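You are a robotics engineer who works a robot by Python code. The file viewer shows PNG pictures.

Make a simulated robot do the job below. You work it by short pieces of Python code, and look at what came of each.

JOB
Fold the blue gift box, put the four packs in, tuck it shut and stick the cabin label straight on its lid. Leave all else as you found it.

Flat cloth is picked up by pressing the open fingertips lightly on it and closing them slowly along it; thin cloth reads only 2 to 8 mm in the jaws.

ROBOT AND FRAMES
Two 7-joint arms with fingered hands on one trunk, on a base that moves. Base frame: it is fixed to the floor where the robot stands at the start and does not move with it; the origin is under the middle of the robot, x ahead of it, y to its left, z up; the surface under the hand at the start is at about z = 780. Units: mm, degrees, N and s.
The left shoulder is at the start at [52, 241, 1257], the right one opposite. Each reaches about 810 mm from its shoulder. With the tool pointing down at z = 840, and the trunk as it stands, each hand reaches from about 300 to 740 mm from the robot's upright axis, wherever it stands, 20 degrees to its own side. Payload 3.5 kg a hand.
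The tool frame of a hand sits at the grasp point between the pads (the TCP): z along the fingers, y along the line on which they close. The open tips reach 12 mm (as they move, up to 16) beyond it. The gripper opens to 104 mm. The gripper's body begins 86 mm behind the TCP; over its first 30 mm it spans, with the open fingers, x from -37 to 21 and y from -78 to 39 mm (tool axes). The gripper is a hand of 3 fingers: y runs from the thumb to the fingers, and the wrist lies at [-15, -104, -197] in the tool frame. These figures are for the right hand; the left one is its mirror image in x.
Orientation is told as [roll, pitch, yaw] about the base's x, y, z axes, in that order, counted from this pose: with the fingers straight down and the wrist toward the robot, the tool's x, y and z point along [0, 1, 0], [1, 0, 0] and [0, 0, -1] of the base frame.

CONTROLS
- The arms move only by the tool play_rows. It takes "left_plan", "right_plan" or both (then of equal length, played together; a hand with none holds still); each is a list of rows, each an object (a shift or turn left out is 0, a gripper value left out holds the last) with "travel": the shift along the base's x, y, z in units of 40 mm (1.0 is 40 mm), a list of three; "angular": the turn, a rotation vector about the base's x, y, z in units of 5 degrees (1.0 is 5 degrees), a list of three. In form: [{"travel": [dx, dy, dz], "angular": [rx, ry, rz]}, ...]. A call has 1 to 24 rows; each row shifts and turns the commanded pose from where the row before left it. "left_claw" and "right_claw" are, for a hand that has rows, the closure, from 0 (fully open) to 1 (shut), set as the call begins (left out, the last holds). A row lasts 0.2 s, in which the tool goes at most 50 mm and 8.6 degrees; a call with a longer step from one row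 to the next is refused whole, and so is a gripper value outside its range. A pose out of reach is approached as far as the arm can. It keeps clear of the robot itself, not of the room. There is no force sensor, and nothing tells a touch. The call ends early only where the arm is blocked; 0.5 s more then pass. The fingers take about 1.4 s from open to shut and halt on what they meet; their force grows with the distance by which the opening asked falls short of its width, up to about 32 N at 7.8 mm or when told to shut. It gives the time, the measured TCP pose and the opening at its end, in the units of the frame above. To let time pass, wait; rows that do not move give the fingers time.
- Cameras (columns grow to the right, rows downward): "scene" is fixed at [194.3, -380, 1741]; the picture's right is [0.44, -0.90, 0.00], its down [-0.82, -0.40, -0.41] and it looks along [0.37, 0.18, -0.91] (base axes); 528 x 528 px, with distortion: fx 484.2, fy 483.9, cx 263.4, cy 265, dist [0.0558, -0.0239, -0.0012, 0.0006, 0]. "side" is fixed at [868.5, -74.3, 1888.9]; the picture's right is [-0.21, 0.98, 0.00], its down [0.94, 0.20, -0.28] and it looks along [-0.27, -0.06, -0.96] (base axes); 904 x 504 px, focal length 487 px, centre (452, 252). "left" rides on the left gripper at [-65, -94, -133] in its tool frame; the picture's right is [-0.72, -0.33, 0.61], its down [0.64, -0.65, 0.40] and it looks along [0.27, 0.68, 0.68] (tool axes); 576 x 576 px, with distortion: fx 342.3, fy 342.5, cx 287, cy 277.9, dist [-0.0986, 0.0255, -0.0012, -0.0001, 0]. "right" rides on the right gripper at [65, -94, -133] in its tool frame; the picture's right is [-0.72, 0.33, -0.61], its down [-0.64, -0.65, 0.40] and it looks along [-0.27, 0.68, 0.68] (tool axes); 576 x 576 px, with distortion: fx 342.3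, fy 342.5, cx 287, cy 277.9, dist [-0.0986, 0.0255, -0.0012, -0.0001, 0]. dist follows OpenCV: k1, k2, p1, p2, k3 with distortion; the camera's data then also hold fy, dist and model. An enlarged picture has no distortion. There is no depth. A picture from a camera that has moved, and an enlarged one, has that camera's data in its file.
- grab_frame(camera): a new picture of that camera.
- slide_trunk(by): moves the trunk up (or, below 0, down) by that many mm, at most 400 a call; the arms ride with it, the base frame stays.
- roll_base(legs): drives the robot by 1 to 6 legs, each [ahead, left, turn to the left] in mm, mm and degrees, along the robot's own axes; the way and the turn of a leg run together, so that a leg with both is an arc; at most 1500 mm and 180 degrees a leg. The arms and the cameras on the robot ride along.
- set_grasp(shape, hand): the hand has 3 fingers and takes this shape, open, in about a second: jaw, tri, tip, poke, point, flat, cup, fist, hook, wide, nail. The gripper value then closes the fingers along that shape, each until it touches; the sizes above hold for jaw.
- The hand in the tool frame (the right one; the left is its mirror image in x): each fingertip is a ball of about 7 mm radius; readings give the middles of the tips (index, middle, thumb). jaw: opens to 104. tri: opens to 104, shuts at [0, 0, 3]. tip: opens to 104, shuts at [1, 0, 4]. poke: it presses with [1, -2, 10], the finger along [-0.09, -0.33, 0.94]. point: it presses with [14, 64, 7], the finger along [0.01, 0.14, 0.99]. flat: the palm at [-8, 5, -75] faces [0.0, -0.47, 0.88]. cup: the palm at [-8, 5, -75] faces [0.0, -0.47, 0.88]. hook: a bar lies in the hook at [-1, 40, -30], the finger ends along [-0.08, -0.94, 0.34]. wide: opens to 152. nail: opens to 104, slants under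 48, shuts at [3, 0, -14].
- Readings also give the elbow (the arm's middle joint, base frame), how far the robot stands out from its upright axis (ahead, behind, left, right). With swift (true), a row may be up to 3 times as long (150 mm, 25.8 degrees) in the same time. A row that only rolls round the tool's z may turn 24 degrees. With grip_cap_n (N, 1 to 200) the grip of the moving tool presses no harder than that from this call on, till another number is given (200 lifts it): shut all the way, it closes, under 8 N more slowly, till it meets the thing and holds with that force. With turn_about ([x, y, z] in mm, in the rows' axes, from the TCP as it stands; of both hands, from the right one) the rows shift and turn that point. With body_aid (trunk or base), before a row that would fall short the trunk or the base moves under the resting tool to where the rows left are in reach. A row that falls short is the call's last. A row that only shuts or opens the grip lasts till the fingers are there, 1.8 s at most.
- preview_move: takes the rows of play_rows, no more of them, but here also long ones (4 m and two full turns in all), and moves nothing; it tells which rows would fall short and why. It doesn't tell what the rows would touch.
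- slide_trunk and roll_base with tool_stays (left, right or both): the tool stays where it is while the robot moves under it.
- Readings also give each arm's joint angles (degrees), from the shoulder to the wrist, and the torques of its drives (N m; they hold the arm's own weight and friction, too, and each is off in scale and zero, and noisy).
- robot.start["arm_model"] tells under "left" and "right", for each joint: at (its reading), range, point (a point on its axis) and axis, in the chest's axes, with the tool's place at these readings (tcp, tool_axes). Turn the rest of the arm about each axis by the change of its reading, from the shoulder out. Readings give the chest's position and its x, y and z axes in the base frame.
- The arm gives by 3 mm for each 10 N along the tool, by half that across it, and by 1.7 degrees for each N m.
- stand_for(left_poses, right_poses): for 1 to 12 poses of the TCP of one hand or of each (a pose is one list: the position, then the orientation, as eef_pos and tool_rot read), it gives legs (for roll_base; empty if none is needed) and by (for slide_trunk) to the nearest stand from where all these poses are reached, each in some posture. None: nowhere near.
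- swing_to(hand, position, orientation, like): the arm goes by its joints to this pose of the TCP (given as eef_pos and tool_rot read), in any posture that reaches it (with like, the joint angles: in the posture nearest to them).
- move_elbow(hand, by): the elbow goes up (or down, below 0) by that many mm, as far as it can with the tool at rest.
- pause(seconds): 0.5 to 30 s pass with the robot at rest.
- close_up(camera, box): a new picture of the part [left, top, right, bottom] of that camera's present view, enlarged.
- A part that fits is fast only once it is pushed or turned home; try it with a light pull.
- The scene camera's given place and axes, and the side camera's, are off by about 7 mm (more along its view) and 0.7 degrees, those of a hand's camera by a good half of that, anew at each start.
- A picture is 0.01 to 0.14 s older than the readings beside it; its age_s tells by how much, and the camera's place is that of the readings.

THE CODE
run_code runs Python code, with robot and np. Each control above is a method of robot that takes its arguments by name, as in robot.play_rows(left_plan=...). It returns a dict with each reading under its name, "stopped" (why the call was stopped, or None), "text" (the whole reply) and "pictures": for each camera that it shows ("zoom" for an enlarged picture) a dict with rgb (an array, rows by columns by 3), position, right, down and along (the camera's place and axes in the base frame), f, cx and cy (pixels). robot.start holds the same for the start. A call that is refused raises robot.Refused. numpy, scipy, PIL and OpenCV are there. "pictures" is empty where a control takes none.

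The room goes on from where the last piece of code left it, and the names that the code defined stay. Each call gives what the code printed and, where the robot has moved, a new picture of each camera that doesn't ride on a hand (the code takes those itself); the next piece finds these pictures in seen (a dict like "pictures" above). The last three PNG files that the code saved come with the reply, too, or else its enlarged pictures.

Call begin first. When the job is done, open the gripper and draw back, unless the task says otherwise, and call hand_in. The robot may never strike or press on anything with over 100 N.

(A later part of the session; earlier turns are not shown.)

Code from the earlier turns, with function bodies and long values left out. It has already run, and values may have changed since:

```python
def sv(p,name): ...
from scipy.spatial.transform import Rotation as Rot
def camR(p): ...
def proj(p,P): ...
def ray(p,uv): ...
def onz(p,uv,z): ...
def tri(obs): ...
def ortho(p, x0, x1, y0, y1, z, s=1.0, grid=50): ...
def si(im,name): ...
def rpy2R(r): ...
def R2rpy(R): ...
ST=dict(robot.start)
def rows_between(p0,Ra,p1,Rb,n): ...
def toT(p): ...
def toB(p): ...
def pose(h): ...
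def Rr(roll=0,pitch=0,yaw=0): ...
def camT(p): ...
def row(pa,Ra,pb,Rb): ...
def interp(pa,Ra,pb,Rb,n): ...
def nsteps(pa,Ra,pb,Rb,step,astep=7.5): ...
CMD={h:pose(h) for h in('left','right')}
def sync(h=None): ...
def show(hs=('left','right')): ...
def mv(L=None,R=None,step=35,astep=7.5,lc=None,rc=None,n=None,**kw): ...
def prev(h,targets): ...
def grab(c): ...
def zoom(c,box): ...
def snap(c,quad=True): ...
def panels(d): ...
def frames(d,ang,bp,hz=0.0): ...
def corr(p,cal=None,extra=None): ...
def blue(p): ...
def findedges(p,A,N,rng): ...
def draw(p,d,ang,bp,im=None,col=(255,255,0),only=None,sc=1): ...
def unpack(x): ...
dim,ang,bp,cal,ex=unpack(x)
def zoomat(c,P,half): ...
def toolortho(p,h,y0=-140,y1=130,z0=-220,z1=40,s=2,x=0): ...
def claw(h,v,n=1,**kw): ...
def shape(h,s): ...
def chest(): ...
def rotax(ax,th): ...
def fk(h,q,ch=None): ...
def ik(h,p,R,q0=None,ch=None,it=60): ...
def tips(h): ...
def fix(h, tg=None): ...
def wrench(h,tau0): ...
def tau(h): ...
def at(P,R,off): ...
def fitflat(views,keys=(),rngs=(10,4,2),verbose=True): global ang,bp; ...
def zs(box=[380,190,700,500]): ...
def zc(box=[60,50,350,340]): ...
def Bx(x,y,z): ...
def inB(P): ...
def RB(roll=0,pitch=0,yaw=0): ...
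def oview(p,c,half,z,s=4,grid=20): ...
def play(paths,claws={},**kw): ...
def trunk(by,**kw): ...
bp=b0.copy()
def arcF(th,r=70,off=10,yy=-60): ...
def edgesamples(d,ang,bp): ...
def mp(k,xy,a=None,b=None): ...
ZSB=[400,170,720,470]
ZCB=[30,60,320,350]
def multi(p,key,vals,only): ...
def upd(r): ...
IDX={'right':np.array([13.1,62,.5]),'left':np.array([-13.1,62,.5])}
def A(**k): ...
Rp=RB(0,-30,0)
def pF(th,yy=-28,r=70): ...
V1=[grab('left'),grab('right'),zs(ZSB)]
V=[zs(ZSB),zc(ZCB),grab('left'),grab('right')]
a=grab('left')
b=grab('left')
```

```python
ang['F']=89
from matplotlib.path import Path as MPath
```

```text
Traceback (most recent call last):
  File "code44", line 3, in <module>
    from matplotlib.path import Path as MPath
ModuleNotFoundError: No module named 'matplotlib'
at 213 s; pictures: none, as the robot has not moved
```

```python
ang['F']=89
def fingers(shape,c):
    L=lambda A,B,t:np.array(A,float)*(1-t)+np.array(B,float)*t
    curl=[(-10,35,-78),(-10,36,-29),(-10,7,-31),(-9,-4,-47)]
    jo=dict(thumb=[(0,-28,-100),(0,-42,-58),(0,-55,-22),(0,-59,1)],index=[(10,30,-85),(8,43,-42),(7,52,-17),(6.5,58,3)],middle=[(-11,35,-78),(-11,64,-42),(-11,66,-13),(-11,59,4)])
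    jm=dict(thumb=[(0,-26,-100),(0,-32,-52),(0,-32,-20),(0,-22,3)],index=[(10,30,-85),(8,35,-41),(7,29,-15),(6,21,4)],middle=[(-11,35,-78),(-11,48,-34),(-11,37,-7),(-11,22,4)])
    jc=dict(thumb=[(0,-25,-100),(0,-26,-52),(0,-17,-20),(0,-8,3)],index=[(10,28,-85),(8,14,-42),(7,7,-16),(6,7,4)],middle=[(-11,35,-78),(-11,34,-32),(-11,19,-7),(-11,7,4)])
    if shape in('jaw','tip','tri'):
        F={k:(L(jo[k],jm[k],c/.7) if c<.7 else L(jm[k],jc[k],(c-.7)/.3)) for k in jo}
        if shape=='tip':
            F['middle']=np.array(curl,float); F['index'][3,0]=1
            if c>.3: F['index']=L([(10,30,-85),(6,43,-42),(3,52,-17),(0,57,2.5)],[(10,30,-85),(6,29,-38),(3,19,-13),(1,11,2)],c/.8)
    elif shape=='point': F=dict(index=[(13,30,-85),(13,49,-46),(13,57,-21),(13.3,62.5,.3)],middle=curl[:3]+[(-10,-7,-57)],thumb=[(5,-28,-100),(12,-17,-58),(17,6,-37),(18,31,-27)])
    elif shape=='poke': F=dict(index=[(10,30,-85),(6,13,-41),(4,5,-15),(2.8,0,2.5)],middle=curl,thumb=[(0,-25,-100),(0,-40,-57),(3,-23,-31),(6,-3,-40)])
    elif shape=='flat': F=dict(index=[(11,30,-85),(11,62,-53),(11,79,-36),(11,93,-21)],middle=[(-11,35,-78),(-12,73,-52),(-12,94,-33),(-12,105.6,-18.4)],thumb=[(15,-25,-95),(28,8,-78),(36,36,-60),(40,56.6,-47)])
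    elif shape=='nail':
        t=(c-.56)/.44
        F=dict(thumb=L([(0,-28,-100),(0,-42,-55),(0,-52,-22),(1,-31,-15)],[(0,-28,-100),(0,-38,-55),(0,-30,-23),(0,-7,-15)],t),index=L([(10,30,-85),(6,56,-45),(3,45,-21),(1,30,-14)],[(10,30,-85),(6,38,-38),(3,21,-18),(3,5,-13)],t),middle=curl)
    return {k:np.array(v,float) for k,v in F.items()}
def handpts(h,p,R,shape,c,elbow=None):
    pts=[];rad=[];nm=[]
    def seg(a,b,ra,rb,n,k=None):
        a=np.array(a,float);b=np.array(b,float); k=k or max(2,int(np.linalg.norm(b-a)/6))
        for t in np.linspace(0,1,k): pts.append(a+(b-a)*t); rad.append(ra+(rb-ra)*t); nm.append(n)
    for k,v in fingers(shape,c).items():
        rr=[13,12,9,7.8] if k=='thumb' else [9,8.3,7.5,7]
        for i in range(3): seg(v[i],v[i+1],rr[i],rr[i+1],k+str(i+1))
        nm[-1]=k+'tip'; nm[-2]=k+'tip'
    for x in(-12,8): seg((x,-52,-122),(x,22,-84),18,15,'palm')
    seg((-15,-66,-146),(-15,-85,-172),34,38,'flange'); seg((-15,-104,-197),(-15,-104,-197),50,50,'wrist',2)
    seg((68,-101,-140),(68,-101,-140),22,22,'cam',2); seg((10,-75,-155),(60,-100,-145),9,9,'camarm')
    P=np.array(pts); 
    if h=='left': P[:,0]*=-1
    P=P@R.T+p; rad=np.array(rad); nm=list(nm)
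    if elbow is not None:
        w=P[nm.index('wrist')]; E=np.linspace(w,elbow,14)[1:]; P=np.r_[P,E]; rad=np.r_[rad,[44]*11,[55,68]]; nm+=['forearm']*13
    return P,rad,np.array(nm)
def polydist(Q,pol):
    pol=np.array(pol,float); a=pol; b=np.roll(pol,-1,0); ab=b-a; q=Q[:,None,:2]-a[None]
    t=np.clip((q*ab).sum(2)/(ab*ab).sum(1),0,1); d=np.linalg.norm(q-t[...,None]*ab,axis=2).min(1)
    y=Q[:,1:2]; x=Q[:,0:1]; cond=((a[:,1]>y)!=(b[:,1]>y))&(x<ab[:,0]*(y-a[:,1])/(ab[:,1]+1e-12)+a[:,0])
    d[cond.sum(1)%2==1]=0
    return np.hypot(d,np.maximum(0,abs(Q[:,2]+1.1)-1.1))
def boxdist(P,c,half,yaw):
    Q=(P-np.array(c))@Rot.from_euler('z',yaw,degrees=True).as_matrix(); return np.linalg.norm(np.maximum(abs(Q)-np.array(half),0),axis=1)
OBST={'dispenser':([572,-510,830],[72,70,52],-35),'red':([685,-367,789],[29,54,8],0),'green':([548,388,790],[30,44,9],15),'yellow':([845,338,789],[20,62,8],0),'recipe':([425,-495,789],[31,46,8],3)}
def cardd(P):
    n=np.array([-np.cos(np.radians(25)),0,np.sin(np.radians(25))]); u=np.array([np.sin(np.radians(25)),0,np.cos(np.radians(25))]); Q=P-[757,0,781.5]
    return np.linalg.norm(np.c_[np.maximum(Q@n,0),np.maximum(P[:,1]+225,0),np.maximum(Q@u-310,0)],axis=1)
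def clear(HP,a=None,b=None,lim=8):
    P,Fm=frames(dim,a or ang,bp if b is None else b); out={}
    for h,(X,r,nm) in HP.items():
        D={}
        for k,v in P.items():
            if k=='_slots': continue
            R,t=Fm[k]; D[k]=polydist((X-t)@R,v[3])-r
        D['table']=boxdist(X,[720,-80,761.5],[338,580,20],0)-r; D['card']=cardd(X)-r; D['wall']=X[:,1]+705-r
        for k,o in OBST.items(): D[k]=boxdist(X,*o)-r
        if h=='left' and 'right' in HP:
            Y,r2,n2=HP['right']; M=np.linalg.norm(X[:,None]-Y[None],axis=2)-r[:,None]-r2[None]; j=np.unravel_index(M.argmin(),M.shape)
            if M.min()<lim+10: out[('L'+nm[j[0]],'R'+n2[j[1]])]=M.min()
        for k,d in D.items():
            for n in set(nm[d<lim]): out[(h[0].upper()+n,k)]=d[nm==n].min()
    return out
CL={'left':.1,'right':0}
def check(paths,angs=None,bps=None,shapes={},claws={},lim=6,q0={},ch=None):
    n=max(len(v) for v in paths.values()); W={}; Q={h:np.array(q0.get(h,ST[h+'_joint angles'])) for h in('left','right')}; bad={}
    for i in range(n):
        HP={}
        for h in('left','right'):
            v=paths.get(h,[CMD[h]]); p,R=v[min(i,len(v)-1)]
            if i<len(v):
                Q[h],ep,er,_=ik(h,p,R,Q[h],ch,it=60 if i==0 else 25)
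                if ep>2 or er>1: bad.setdefault(h,[]).append((i,round(ep),round(er)))
            el=fk(h,Q[h],ch)[2][3]; c=claws.get(h,CL[h]); c=c[min(i,len(c)-1)] if isinstance(c,list) else c
            HP[h]=handpts(h,np.array(p),R,shapes.get(h,ST[h+'_shape']),c,el)
        for k,d in clear(HP,angs[min(i,len(angs)-1)] if angs else None,bps[min(i,len(bps)-1)] if bps else None,lim).items():
            if k not in W or d<W[k][0]: W[k]=(d,i)
    print('; '.join(f'{k[0]}-{k[1]} {v[0]:.0f}@{v[1]}' for k,v in sorted(W.items(),key=lambda kv:kv[1][0])))
    if bad: print('IK bad',bad)
    print('q end',{h:Q[h].round(0).tolist() for h in paths})
def pE(k,h,th,r=50,z=66):
    s=1 if k[2]=='L' else -1; t=-1 if k[1]=='F' else 1
    yaw=-s*np.clip(10+th*.7,10,95)
    return at(mp(k,(t*(76.4+z),s*(115.3+r),-9.5),A(**{k:th})),RB(0,-8,yaw),IDX[h])
ths=list(range(-16,137,8))
check({'right':[pE('eFR','right',t) for t in ths]},[A(eFR=max(0,t)) for t in ths])
print(prev('right',[pE('eFR','right',t) for t in ths[::2]]))
```

```text
Lthumbtip-table -8@0; Lindextip-table -7@0; Lmiddletip-table -7@0; Lmiddletip-base -6@0; Lthumbtip-base -6@0; Lindextip-base -4@0; Rindextip-eFR -0@15; Lmiddle3-base 2@0; Lmiddle2-base 2@0; Lmiddle3-table 4@0; Lmiddle2-table 4@0
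IK bad {'right': [(17, 11, 1), (18, 11, 1), (19, 6, 0)]}
q end {'right': [81.0, 4.0, -53.0, 2.0, 96.0, -92.0, -114.0]}
right hand would fall short: row 10 (row 10: the arm is stretched; short by 14.0 mm and 7.0 degrees; the last pose is in reach with the trunk moved by -100.0 mm; with body_aid the robot looks for a place from which the rows are in reach)
right fingertips at the last pose, as now bent (base frame): [[541.0, -14.0, 851.0], [567.0, -91.0, 898.0], [539.0, -50.0, 873.0]]
at 213 s; pictures: scene, side
```

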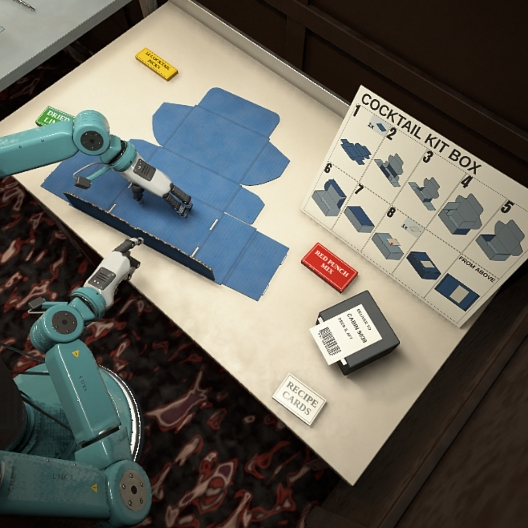

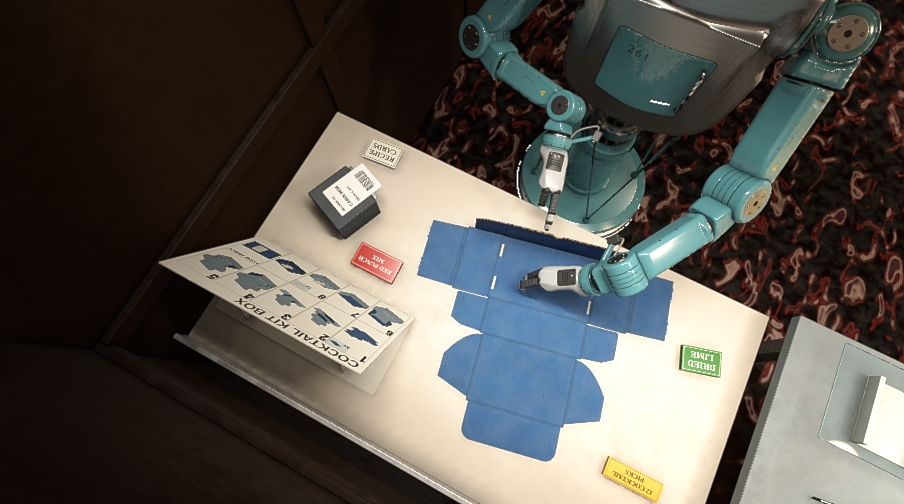

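```python
def pE(k,h,th,r=48,z=66,ymax=62):
    s=1 if k[2]=='L' else -1; t=-1 if k[1]=='F' else 1
    yaw=-s*np.clip(10+th*.55,10,ymax)
    return at(mp(k,(t*(76.4+z),s*(115.3+r),-9.5),A(**{k:th})),RB(0,-5,yaw),IDX[h])
ths=list(range(-16,137,8))
path=[pE('eFR','right',t) for t in ths]
check({'right':path},[A(eFR=max(0,t)) for t in ths])
txt=prev('right',path[::2]); print(txt)
if txt.startswith('every'):
    mv(R=path[0],step=20)
    play({'right':path[1:]}); a=zs(ZSB)
    play({'right':[pE('eFR','right',t) for t in range(128,64,-8)]})
    p,R=CMD['right']; mv(R=(p+[0,-15,45],R),step=20)
    ang['eFR']=90
    b=zoomat('side',Bx(-40,-100,50),110); c=grab('right')
    si(draw(a,dim,A(eFR=136),bp),'a.png'); si(multi(b,'eFR',[80,90,100],['eFR','F']),'b.png'); si(multi(c,'eFR',[80,90,100],['eFR']),'c.png')
```

```text
Lthumbtip-table -8@0; Lindextip-table -7@0; Lmiddletip-table -7@0; Lmiddletip-base -6@0; Lthumbtip-base -6@0; Lindextip-base -4@0; Rindextip-eFR -0@11; Lmiddle3-base 2@0; Lmiddle2-base 2@0; Lmiddle3-table 4@0; Lmiddle2-table 4@0; Rindex3-eFR 6@19; Rindex2-eFR 6@19
q end {'right': [59.0, 37.0, -55.0, 79.0, 89.0, -62.0, -50.0]}
every row is in reach
right fingertips at the last pose, as now bent (base frame): [[540.0, -15.0, 851.0], [522.0, -92.0, 902.0], [519.0, -43.0, 875.0]]
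at 222 s; pictures: scene, side, a.png, b.png, c.png
```

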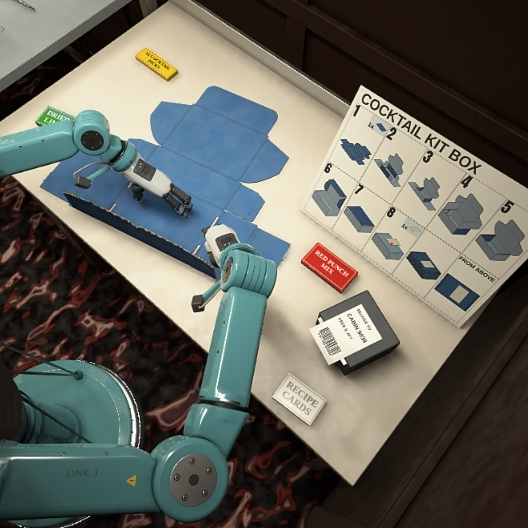

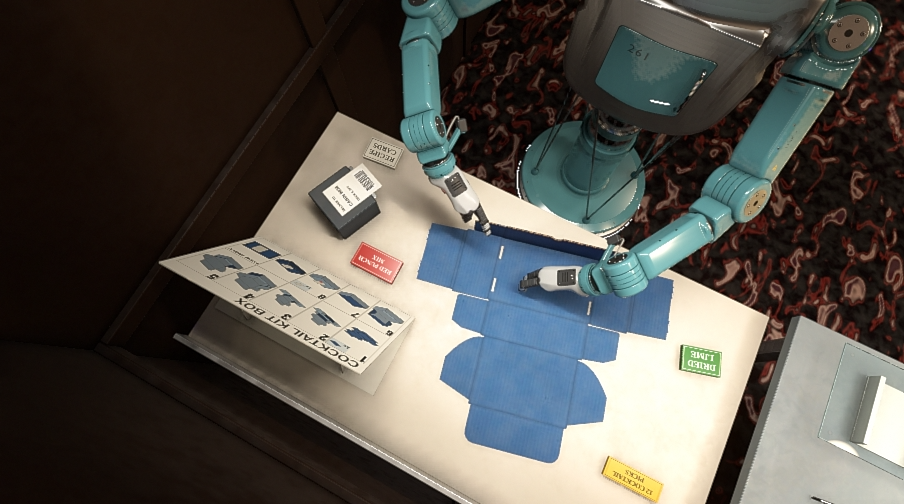

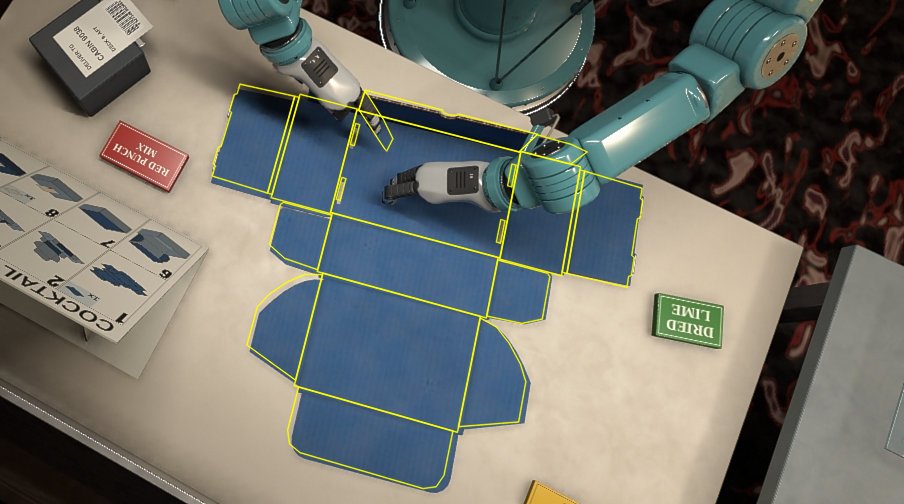

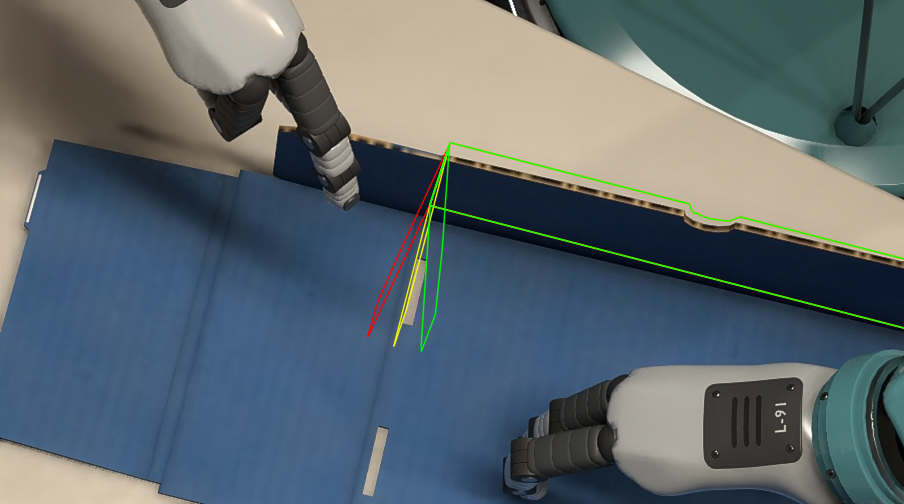

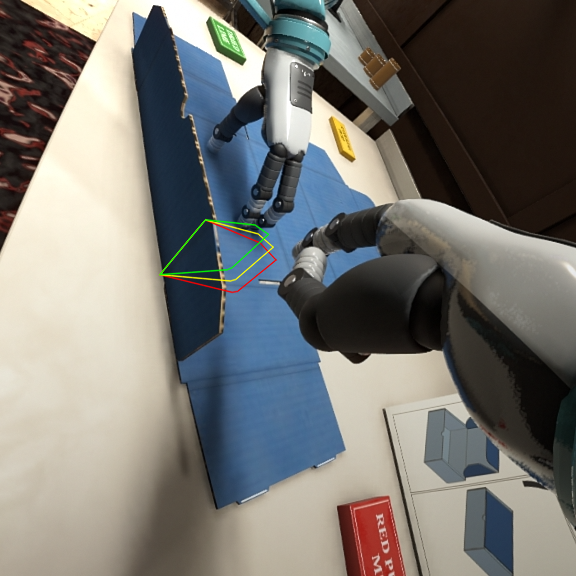

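```python
ang['eFR']=0; ang['F']=93
V=[zs(ZSB),zc(ZCB),grab('left'),grab('right')]; fitflat(V,[],rngs=(10,4,2))
def pE(k,h,th,r=56,z=17,ymax=66):
    s=1 if k[2]=='L' else -1; t=-1 if k[1]=='F' else 1
    yaw=-s*np.clip(10+th*.55,10,ymax)
    return at(mp(k,(t*(76.4+z),s*(115.3+r),-9.5),A(**{k:th,k[1]:90})),RB(0,-5,yaw),IDX[h])
ths=list(range(-16,137,8))
path=[pE('eFR','right',t) for t in ths]
check({'right':path},[A(eFR=max(0,t),F=92) for t in ths])
txt=prev('right',path[::2]); print(txt)
si(multi(V[3],'F',[90,93,96],['eFR','F','base']),'c.png')
if txt.startswith('every'):
    p,R=path[0]; mv(R=(p+[-5,0,100],R),step=20); mv(R=path[0],step=20)
    play({'right':path[1:9]}); a=zoomat('side',Bx(-40,-100,50),110); b=grab('right')
    si(draw(a,dim,A(eFR=48),bp),'a.png'); si(draw(b,dim,A(eFR=48),bp),'b.png')
```

```text
bp [ 5.397e+02 -5.000e-01  7.837e+02  1.320e+01] {} n 326 med 0.36
Lthumbtip-table -8@0; Lindextip-table -7@0; Lmiddletip-table -7@0; Lmiddletip-base -6@0; Lthumbtip-base -6@0; Lindextip-base -4@0; Rindextip-eFR -1@19; Rindex3-eFR 1@19; Rindex2-eFR 1@19; Lmiddle3-base 2@0; Lmiddle2-base 2@0; Rindex1-eFR 3@19; Lmiddle3-table 4@0; Lmiddle2-table 4@0; Rthumbtip-eFR 5@19
q end {'right': [58.0, 28.0, -53.0, 62.0, 91.0, -64.0, -66.0]}
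every row is in reach
right fingertips at the last pose, as now bent (base frame): [[554.0, -10.0, 801.0], [541.0, -88.0, 851.0], [535.0, -40.0, 825.0]]
at 227 s; pictures: scene, side, c.png, a.png, b.png
```

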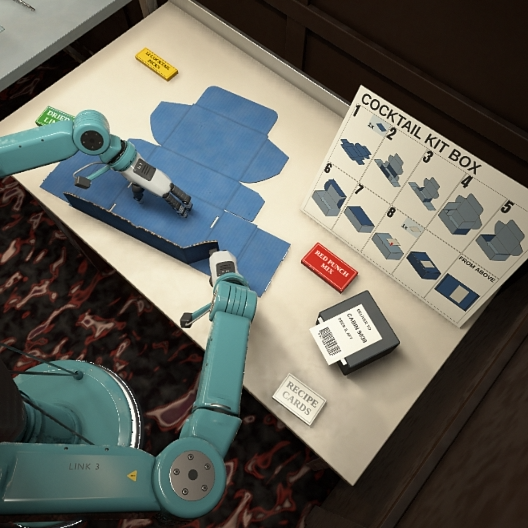

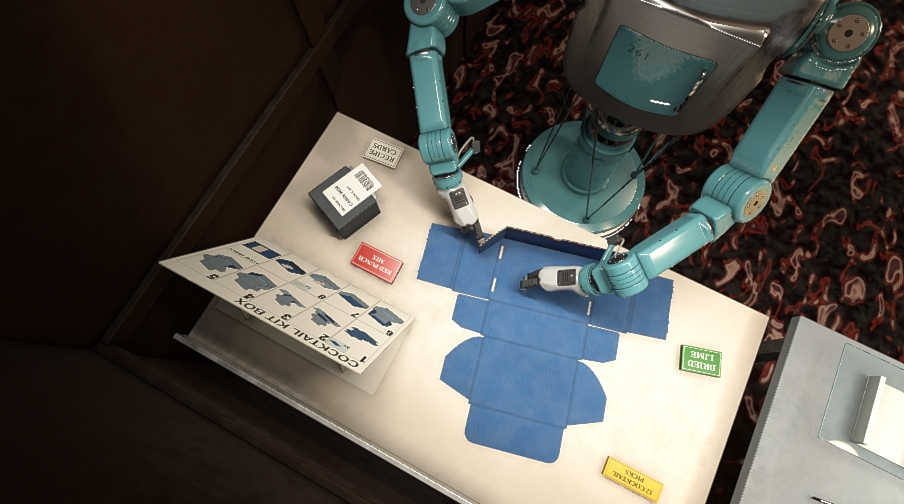

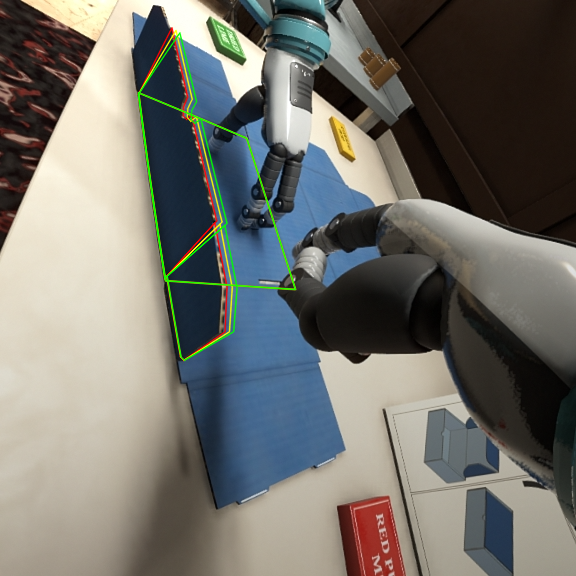

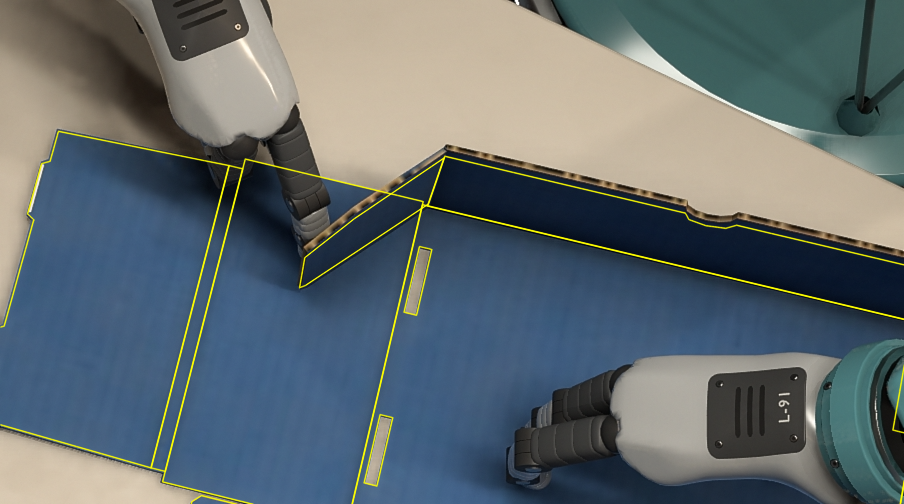

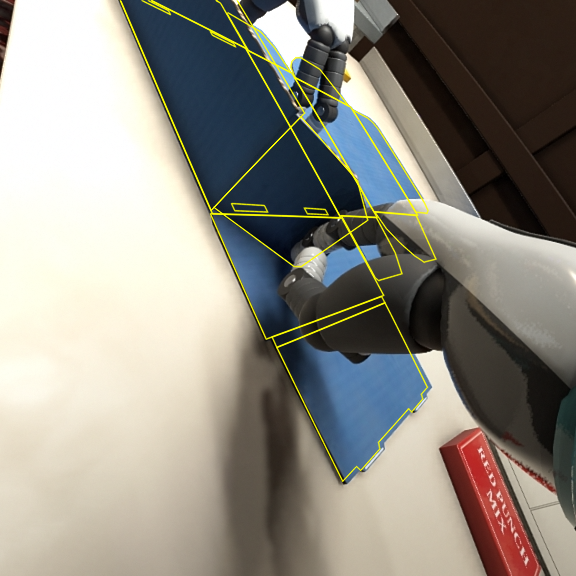

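```python
ang['F']=91
play({'right':path[9:]}); a=zoomat('side',Bx(-40,-100,50),110)
play({'right':[pE('eFR','right',t) for t in range(128,64,-8)]})
p,R=CMD['right']; mv(R=(p+[-5,-25,100],R),step=20)
ang['eFR']=90
b=zoomat('side',Bx(-40,-100,50),110); c=grab('right')
si(draw(a,dim,A(eFR=136),bp),'a.png'); si(multi(b,'eFR',[80,90,100],['eFR','F']),'b.png'); si(multi(c,'eFR',[80,90,100],['eFR']),'c.png')
```

```text
at 234 s; pictures: scene, side, a.png, b.png, c.png
```

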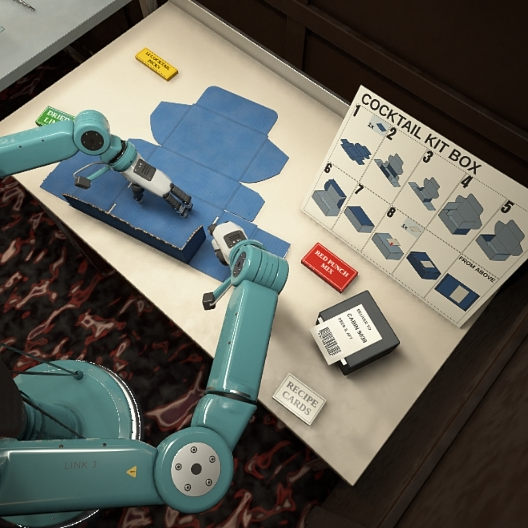

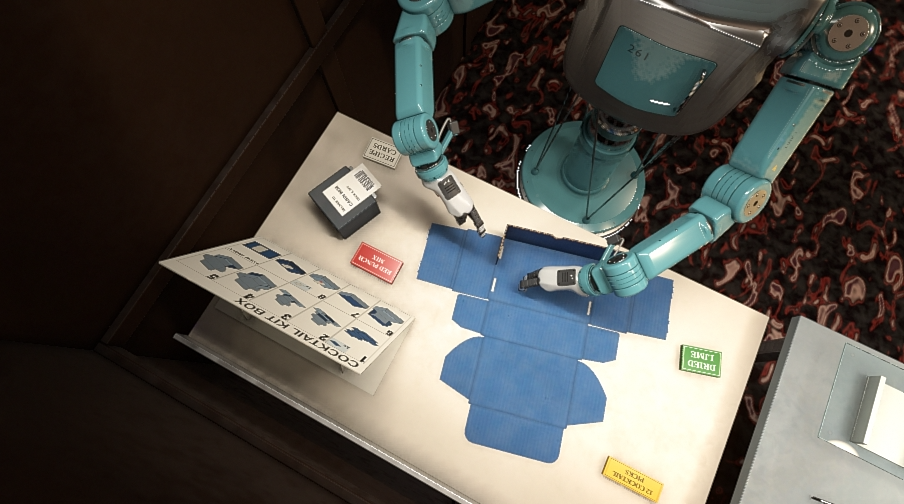

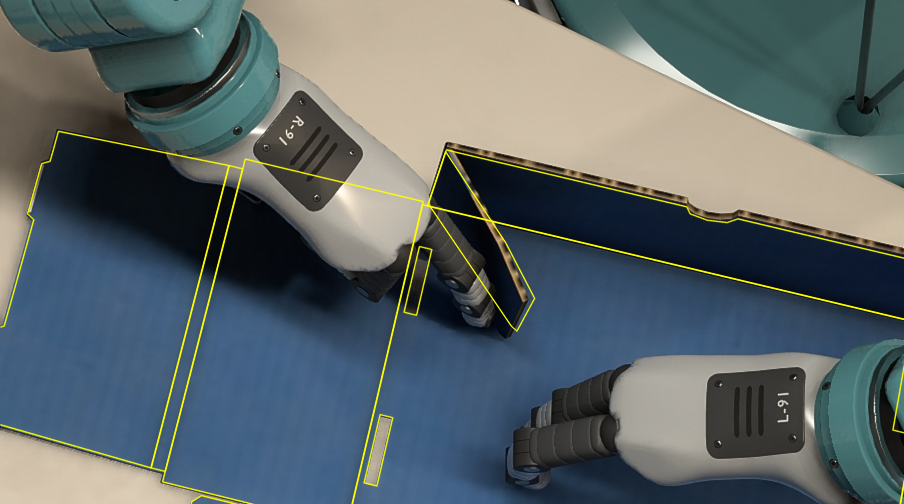

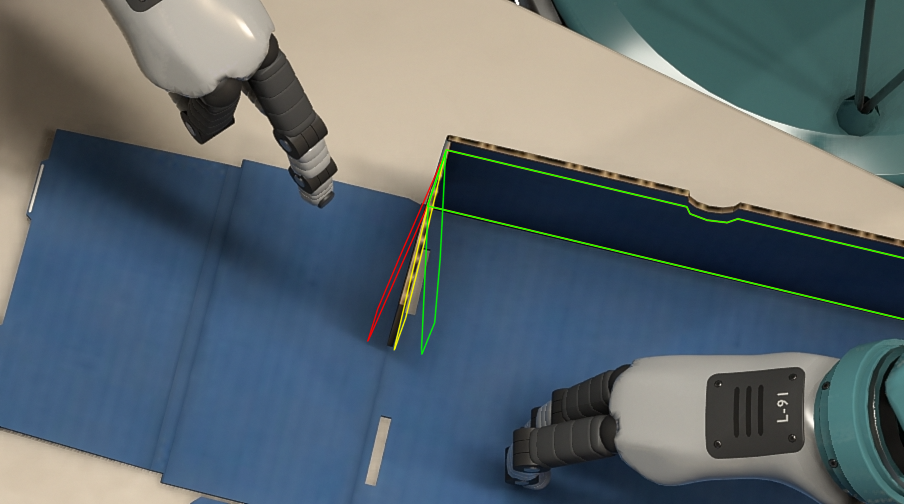

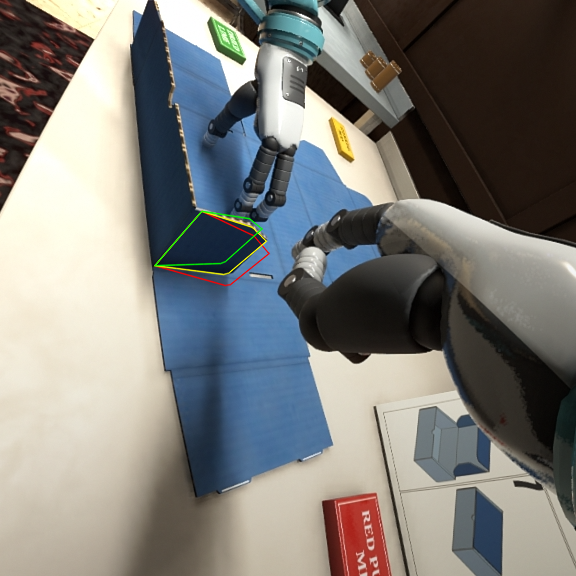

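```python
ang['eFR']=89; ang['F']=88.5
p,R=CMD['left']; mv(L=(p+[0,0,30],R),step=15); mv(L=(Bx(-30,200,160),RB(0,0,-30)),step=25)
shape('left','point'); claw('left',0); CL['left']=0
p,R=CMD['right']; mv(R=(p+[0,0,50],R),step=25)
shape('right','jaw'); claw('right',.1); CL['right']=.1
def hold(h,x,y,yaw,press=13,pitch=0,app=130):
    R=RB(0,pitch,yaw); K='L' if h=='left' else 'R'
    mv(**{K:(Bx(x,y,app),R)},step=25); mv(**{K:(Bx(x,y,15),R)},step=20); t=tau(h)
    mv(**{K:(Bx(x,y,11-press),R)},step=5); print('hold',h,inB(pose(h)[0]).round(1),wrench(h,t).round(1))
check({'right':[(Bx(20,-5,z),RB(0,0,55)) for z in(130,90,50,12)]})
hold('right',20,-5,55)
ths=list(range(-16,141,8))+[139]
path=[pE('eFL','left',t,ymax=80) for t in ths]
check({'left':path},[A(eFL=max(0,t)) for t in ths])
txt=prev('left',path[::2]); print(txt)
V=[zs(ZSB),zc(ZCB),grab('left'),grab('right')]; fitflat(V,[],rngs=(10,4,2))
```

```text
Rmiddletip-base 1@3; Rindextip-base 2@3; Rthumbtip-base 3@3; Rmiddletip-table 3@3; Rindextip-table 4@3; Rthumbtip-table 5@3
q end {'right': [70.0, 8.0, -73.0, 49.0, 83.0, -50.0, -39.0]}
hold right [24.5 -1.9  9.4] [-2.3 -1.2 18.4]
Rthumbtip-table -8@0; Rindextip-table -7@0; Rmiddletip-table -7@0; Rthumbtip-base -7@0; Rmiddletip-base -5@0; Rindextip-base -4@0; Lindextip-eFL -1@3; Rmiddle3-base 3@0; Rmiddle2-base 3@0; Lindex3-eFL 4@20; Lindex2-eFL 4@20; Rmiddle3-table 5@0; Rmiddle2-table 5@0
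q end {'left': [47.0, 37.0, -52.0, 89.0, 75.0, -54.0, -36.0]}
every row is in reach
left fingertips at the last pose, as now bent (base frame): [[550.0, 156.0, 803.0], [563.0, 233.0, 854.0], [543.0, 189.0, 827.0]]
bp [ 5.399e+02 -6.000e-01  7.837e+02  1.320e+01] {} n 416 med 0.37
at 248 s; pictures: scene, side, 376_zoom.png, 377_zoom.png
```

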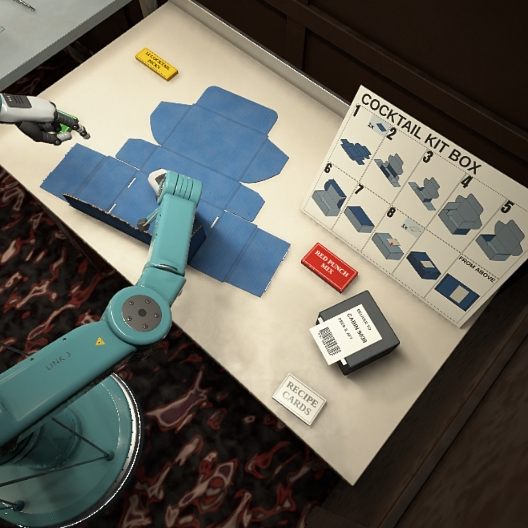

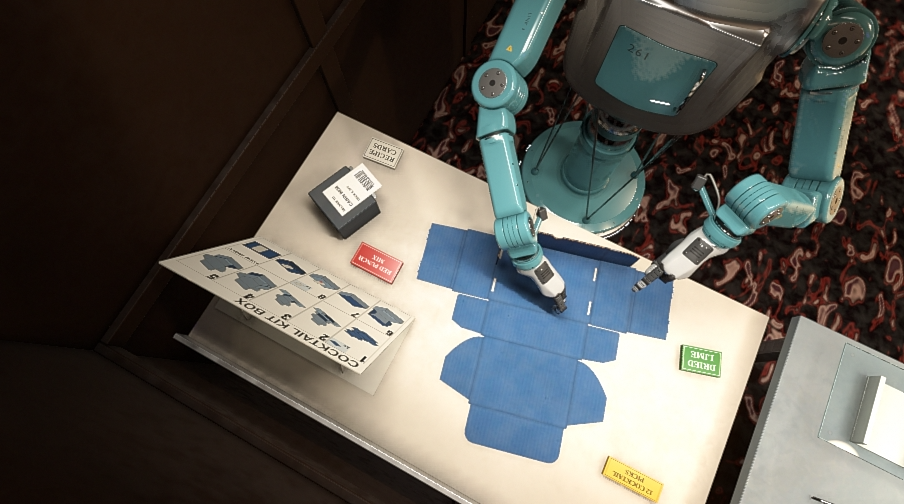

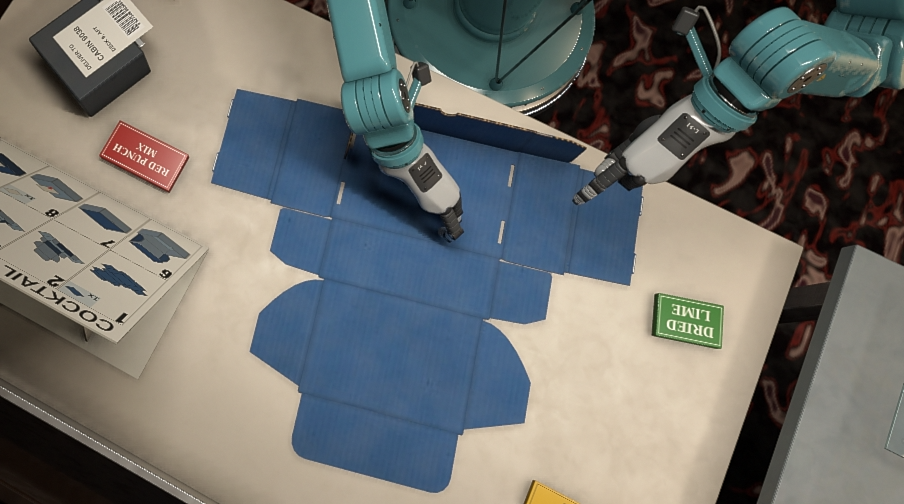

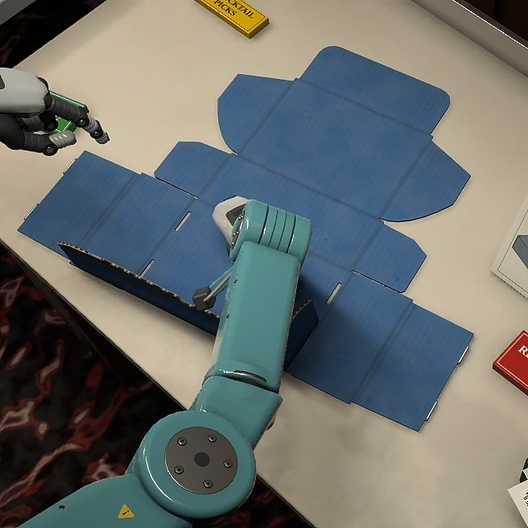

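```python
path=[pE('eFL','left',t,ymax=80) for t in ths]
p,R=path[0]; print(prev('left',[(p+[-5,0,100],R),path[0]]))
mv(L=(p+[-5,0,100],R),step=20); mv(L=path[0],step=20)
play({'left':path[1:]}); a=zoomat('side',Bx(-40,100,50),110)
play({'left':[pE('eFL','left',t,ymax=80) for t in range(131,64,-8)]})
p,R=CMD['left']; mv(L=(p+[-5,25,100],R),step=20)
ang['eFL']=90
b=zoomat('side',Bx(-40,100,50),110); c=grab('left')
si(draw(a,dim,A(eFL=139),bp),'a.png'); si(multi(b,'eFL',[80,90,100],['eFL','F']),'b.png'); si(multi(c,'eFL',[80,90,100],['eFL']),'c.png')
```

```text
left hand would fall short: row 1 (row 1: joint 4 at its end (1 is at the shoulder); short by 25.0 mm and 3.0 degrees; another posture of the arm reaches the last pose; with body_aid the robot looks for a place from which the rows are in reach)
left fingertips at the last pose, as now bent (base frame): [[486.0, 245.0, 803.0], [418.0, 284.0, 854.0], [452.0, 249.0, 827.0]]
NOTE ['left hand out of reach, approached as far as the arm can: row 7 (row 7: joint 4 at its end (1 is at the shoulder); short by 8.0 mm and 1.0 degrees)']
Traceback (most recent call last):
  File "code50", line 4, in <module>
    mv(L=(p+[-5,0,100],R),step=20); mv(L=path[0],step=20)
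    ~~^^^^^^^^^^^^^^^^^^^^^^^^^^^^
  File "code8", line 45, in mv
    return play({h:interp(*CMD[h],*t,N) for h,t in tg.items()},{'left':lc,'right':rc},**kw)
  File "code27", line 15, in play
    print('NOTE',extra); sync(); raise RuntimeError('move stopped')
                                 ^^^^^^^^^^^^^^^^^^^^^^^^^^^^^^^^^^
RuntimeError: move stopped
at 250 s; pictures: scene, side
```

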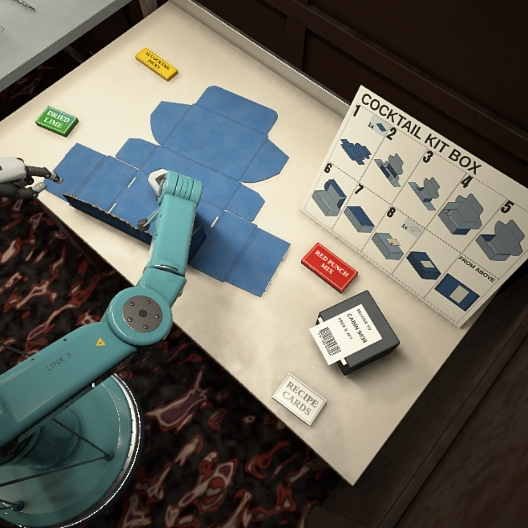

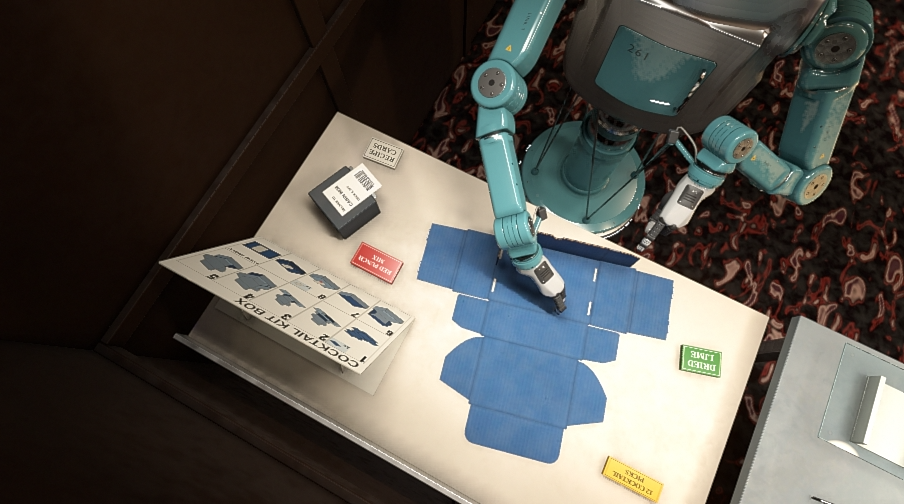

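```python
def pE(k,h,th,r=56,z=17,ymax=66,y0=10,sl=.55,pit=-5):
    s=1 if k[2]=='L' else -1; t=-1 if k[1]=='F' else 1
    yaw=-s*np.clip(y0+th*sl,y0,ymax)
    return at(mp(k,(t*(76.4+z),s*(115.3+r),-9.5),A(**{k:th,k[1]:90})),RB(0,pit,yaw),IDX[h])
f=lambda t:pE('eFL','left',t,ymax=80,y0=52,sl=.25)
ths=list(range(-24,137,8))+[139]
path=[f(t) for t in ths]; p,R=path[0]
print(inB(tips('left')))
full=interp(*CMD['left'],p+[0,0,90],R,8)+interp(p+[0,0,90],R,p,R,5)
check({'left':full+path},[A(eFL=0)]*13+[A(eFL=max(0,t)) for t in ths])
txt=prev('left',(full+path)[1::2]); print(txt)
if txt.startswith('every'):
    play({'left':full})
    play({'left':path[1:]}); a=zoomat('side',Bx(-40,100,50),110)
    play({'left':[f(t) for t in range(131,64,-8)]})
    p,R=CMD['left']; mv(L=(p+[5,25,100],R),step=20)
    ang['eFL']=90
    b=zoomat('side',Bx(-40,100,50),110); c=grab('left')
    si(draw(a,dim,A(eFL=139),bp),'a.png'); si(multi(b,'eFL',[80,90,100],['eFL','F']),'b.png'); si(multi(c,'eFL',[80,90,100],['eFL']),'c.png')
```

```text
[[ -79.87314356  164.49237132  127.54590086]
 [-146.37165415  205.26084743  178.81362409]
 [-114.00043811  168.90096813  151.91764764]]
Rthumbtip-base -1@0; Lindextip-eFL -0@21; Rmiddletip-base 0@0; Rindextip-base 1@0; Rthumbtip-table 2@0; Rmiddletip-table 2@0; Lindex3-eFL 3@16; Lindex2-eFL 3@16; Rindextip-table 3@0
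q end {'left': [55.0, 40.0, -65.0, 88.0, 81.0, -47.0, -34.0]}
every row is in reach
left fingertips at the last pose, as now bent (base frame): [[550.0, 158.0, 800.0], [563.0, 235.0, 851.0], [542.0, 191.0, 825.0]]
at 263 s; pictures: scene, side, a.png, b.png, c.png
```

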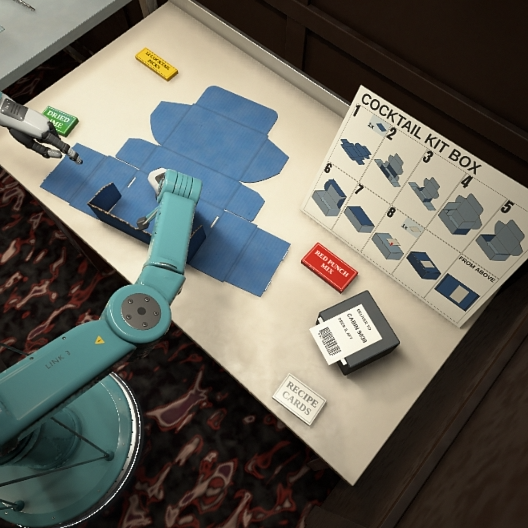

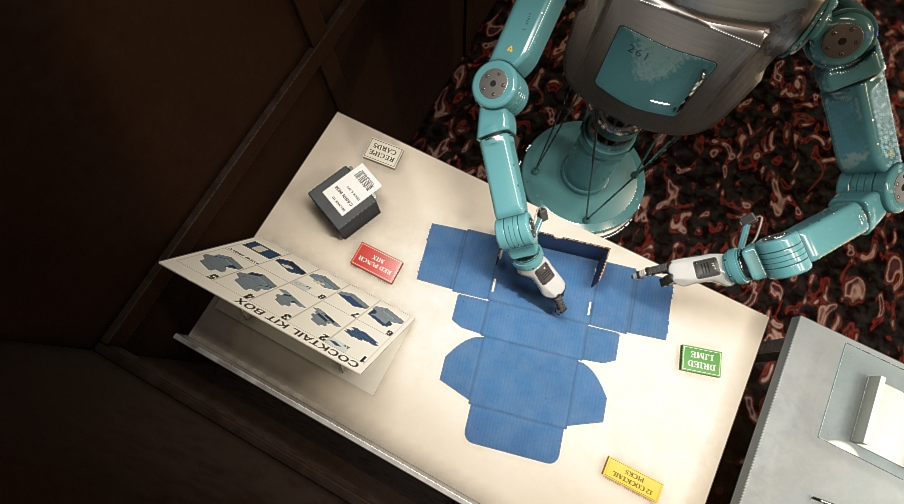

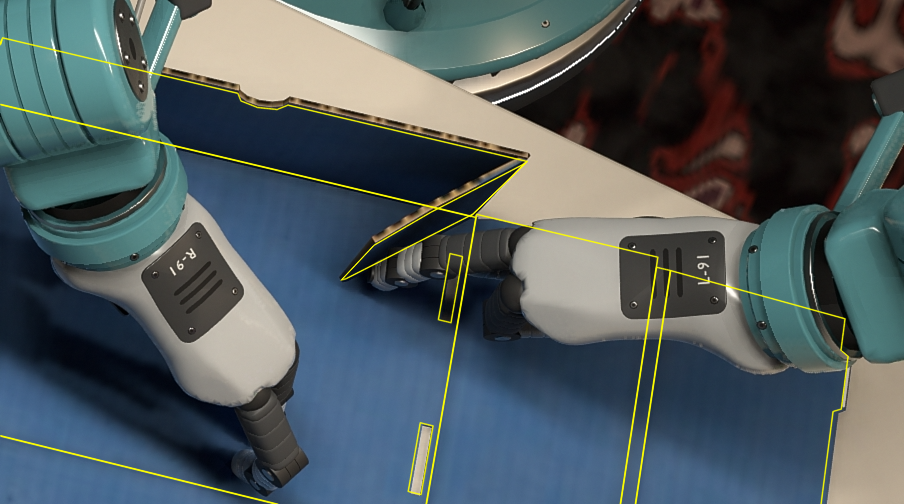

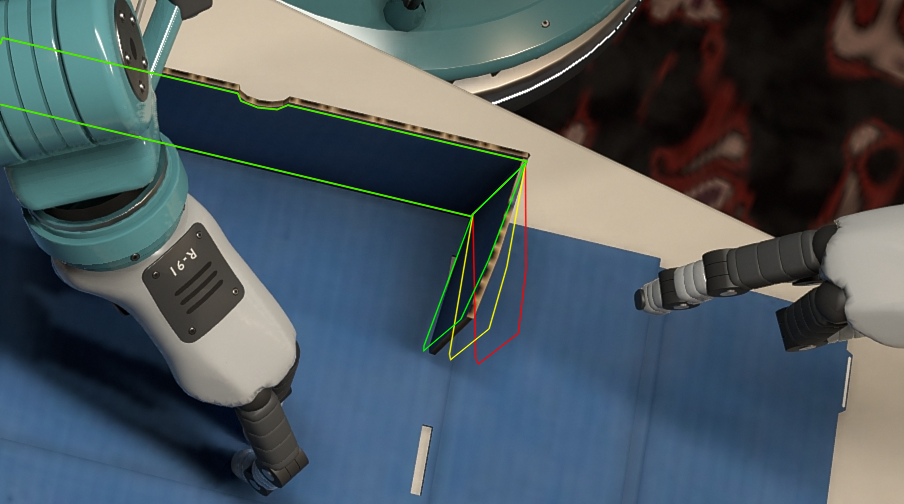

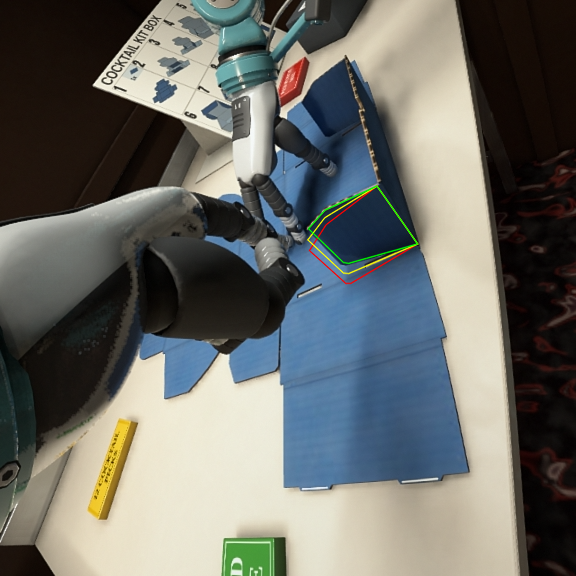

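```python
ang['eFL']=99
p,R=CMD['right']; mv(R=(p+[0,0,130],R),step=22)
mv(R=([470,-190,960],Rr(0,0,35)),L=([490,230,960],Rr(0,0,-45)),step=25)
shape('right','point'); claw('right',0); CL['right']=0
r=upd(robot.roll_base(legs=[[75,0,0]])); sync(); trunk(-20); show()
def tiltB(th,b=None):
    b=bp if b is None else b
    Rz=Rot.from_euler('z',b[3],degrees=True).as_matrix(); Ry=Rot.from_euler('y',th,degrees=True).as_matrix(); h=np.array([76.4,0,0])
    return np.r_[b[:3]+Rz@(h-Ry@h),b[3],0,th]
def pT(th):
    return at(mp('F',(-76.4-70,-26,-9.5),A(F=92 if th>0 else 92+th*1.5),tiltB(max(th,0))),RB(0,-12+max(th,0)*.1,18),IDX['right'])
ths=list(range(-12,65,4))
LH=at(Bx(122,10,7),RB(0,-8,-72),IDX['left'])
check({'right':[pT(t) for t in ths],'left':[LH]},[A(B=max(t,0),F=92) for t in ths],[tiltB(max(t,0)) for t in ths],lim=15)
print(prev('left',[LH])); print(prev('right',[pT(t) for t in ths[::2]]))
```

```text
chest [ 9.90e+01 -1.00e+00  1.17e+03] None
left p [562.6 228.9 940. ] rpy [ -0.1   0.2 -45. ] err [0. 0. 0.] open 96.0 q [53.6, 47.8, -33.2, 107.3, 69.7, -78.7, -5.3] el [ 284.  453. 1031.]
right p [ 543.5 -190.8  926.5] rpy [-0.   1.2 34.9] err [0. 0. 0.] open 0.0 q [61.9, 52.5, -51.5, 116.9, 61.2, -72.1, 20.1] el [ 291. -466. 1058.]
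Lcam-SL -22@19; Lpalm-eFL -16@19; Lthumb1-eFL -7@19; Lcamarm-SL -2@19; Rindextip-F -0@3; Lindextip-B 0@0; Lindextip-table 2@0; Lforearm-IL 6@19; Rindex3-F 11@3; Rindex2-F 11@3; Lflange-eFL 13@19; Lcam-GL 15@19
q end {'right': [82.0, 35.0, -75.0, 113.0, 49.0, -69.0, 48.0], 'left': [52.0, 22.0, -45.0, 71.0, 68.0, -55.0, -37.0]}
every row is in reach
left fingertips at the last pose, as now bent (base frame): [[702.0, 84.0, 790.0], [703.0, 164.0, 837.0], [688.0, 116.0, 813.0]]
every row is in reach
right fingertips at the last pose, as now bent (base frame): [[634.0, 49.0, 954.0], [571.0, 6.0, 1008.0], [603.0, 45.0, 981.0]]
at 272 s; pictures: scene, side
```

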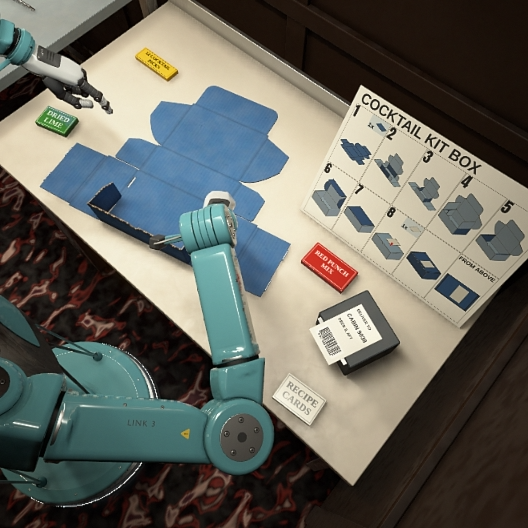

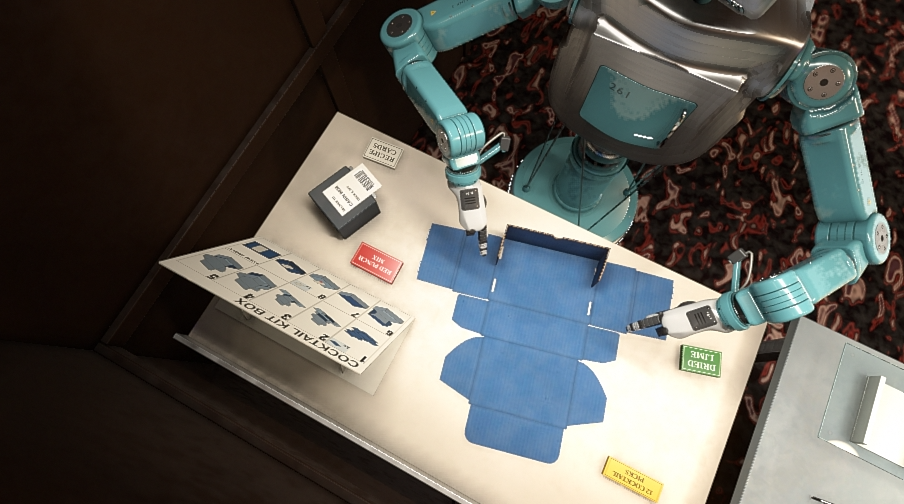

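```python
for pos,ro,pi,ya in(((125,60),0,-12,-92),((125,40),0,-10,-100),((128,70),0,-15,-88)):
    LH=at(Bx(*pos,7),RB(ro,pi,ya),IDX['left']); print(pos,ya)
    check({'right':[pT(t) for t in ths],'left':[LH]},[A(B=max(t,0),F=92) for t in ths],[tiltB(max(t,0)) for t in ths],lim=15)
    print(prev('left',[LH])[:150])
```

```text
(125, 60) -92
Rindextip-F -0@3; Lindextip-B 0@0; Lindextip-table 2@0; Rindex3-F 11@3; Rindex2-F 11@3
q end {'right': [82.0, 35.0, -75.0, 113.0, 49.0, -69.0, 48.0], 'left': [61.0, 18.0, -39.0, 41.0, 89.0, -70.0, -82.0]}
every row is in reach
left fingertips at the last pose, as now bent (base frame): [[706.0, 134.0, 790.0], [735.0, 212.0, 832.0], [705.0, 170.0, 810.0]
(125, 40) -100
Rindextip-F -0@3; Lindextip-B 0@0; Lindextip-table 2@0; Rindex3-F 11@3; Rindex2-F 11@3
IK bad {'left': [(0, 9, 0)]}
q end {'right': [82.0, 35.0, -75.0, 113.0, 49.0, -69.0, 48.0], 'left': [76.0, 4.0, -40.0, 5.0, 89.0, -75.0, -102.0]}
left hand would fall short: row 1 (row 1: the arm is stretched; short by 8.0 mm and 2.0 degrees; the last pose is in reach with the trunk moved by -10
(128, 70) -88
Rindextip-F -0@3; Lindextip-B 0@0; Lindextip-table 3@0; Rindex3-F 11@3; Rindex2-F 11@3; Lcam-IL 13@19
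q end {'right': [82.0, 35.0, -75.0, 113.0, 49.0, -69.0, 48.0], 'left': [57.0, 21.0, -37.0, 47.0, 91.0, -67.0, -79.0]}
every row is in reach
left fingertips at the last pose, as now bent (base frame): [[710.0, 144.0, 790.0], [732.0, 225.0, 828.0], [706.0, 181.0, 808.0]
at 272 s; pictures: scene, side
```

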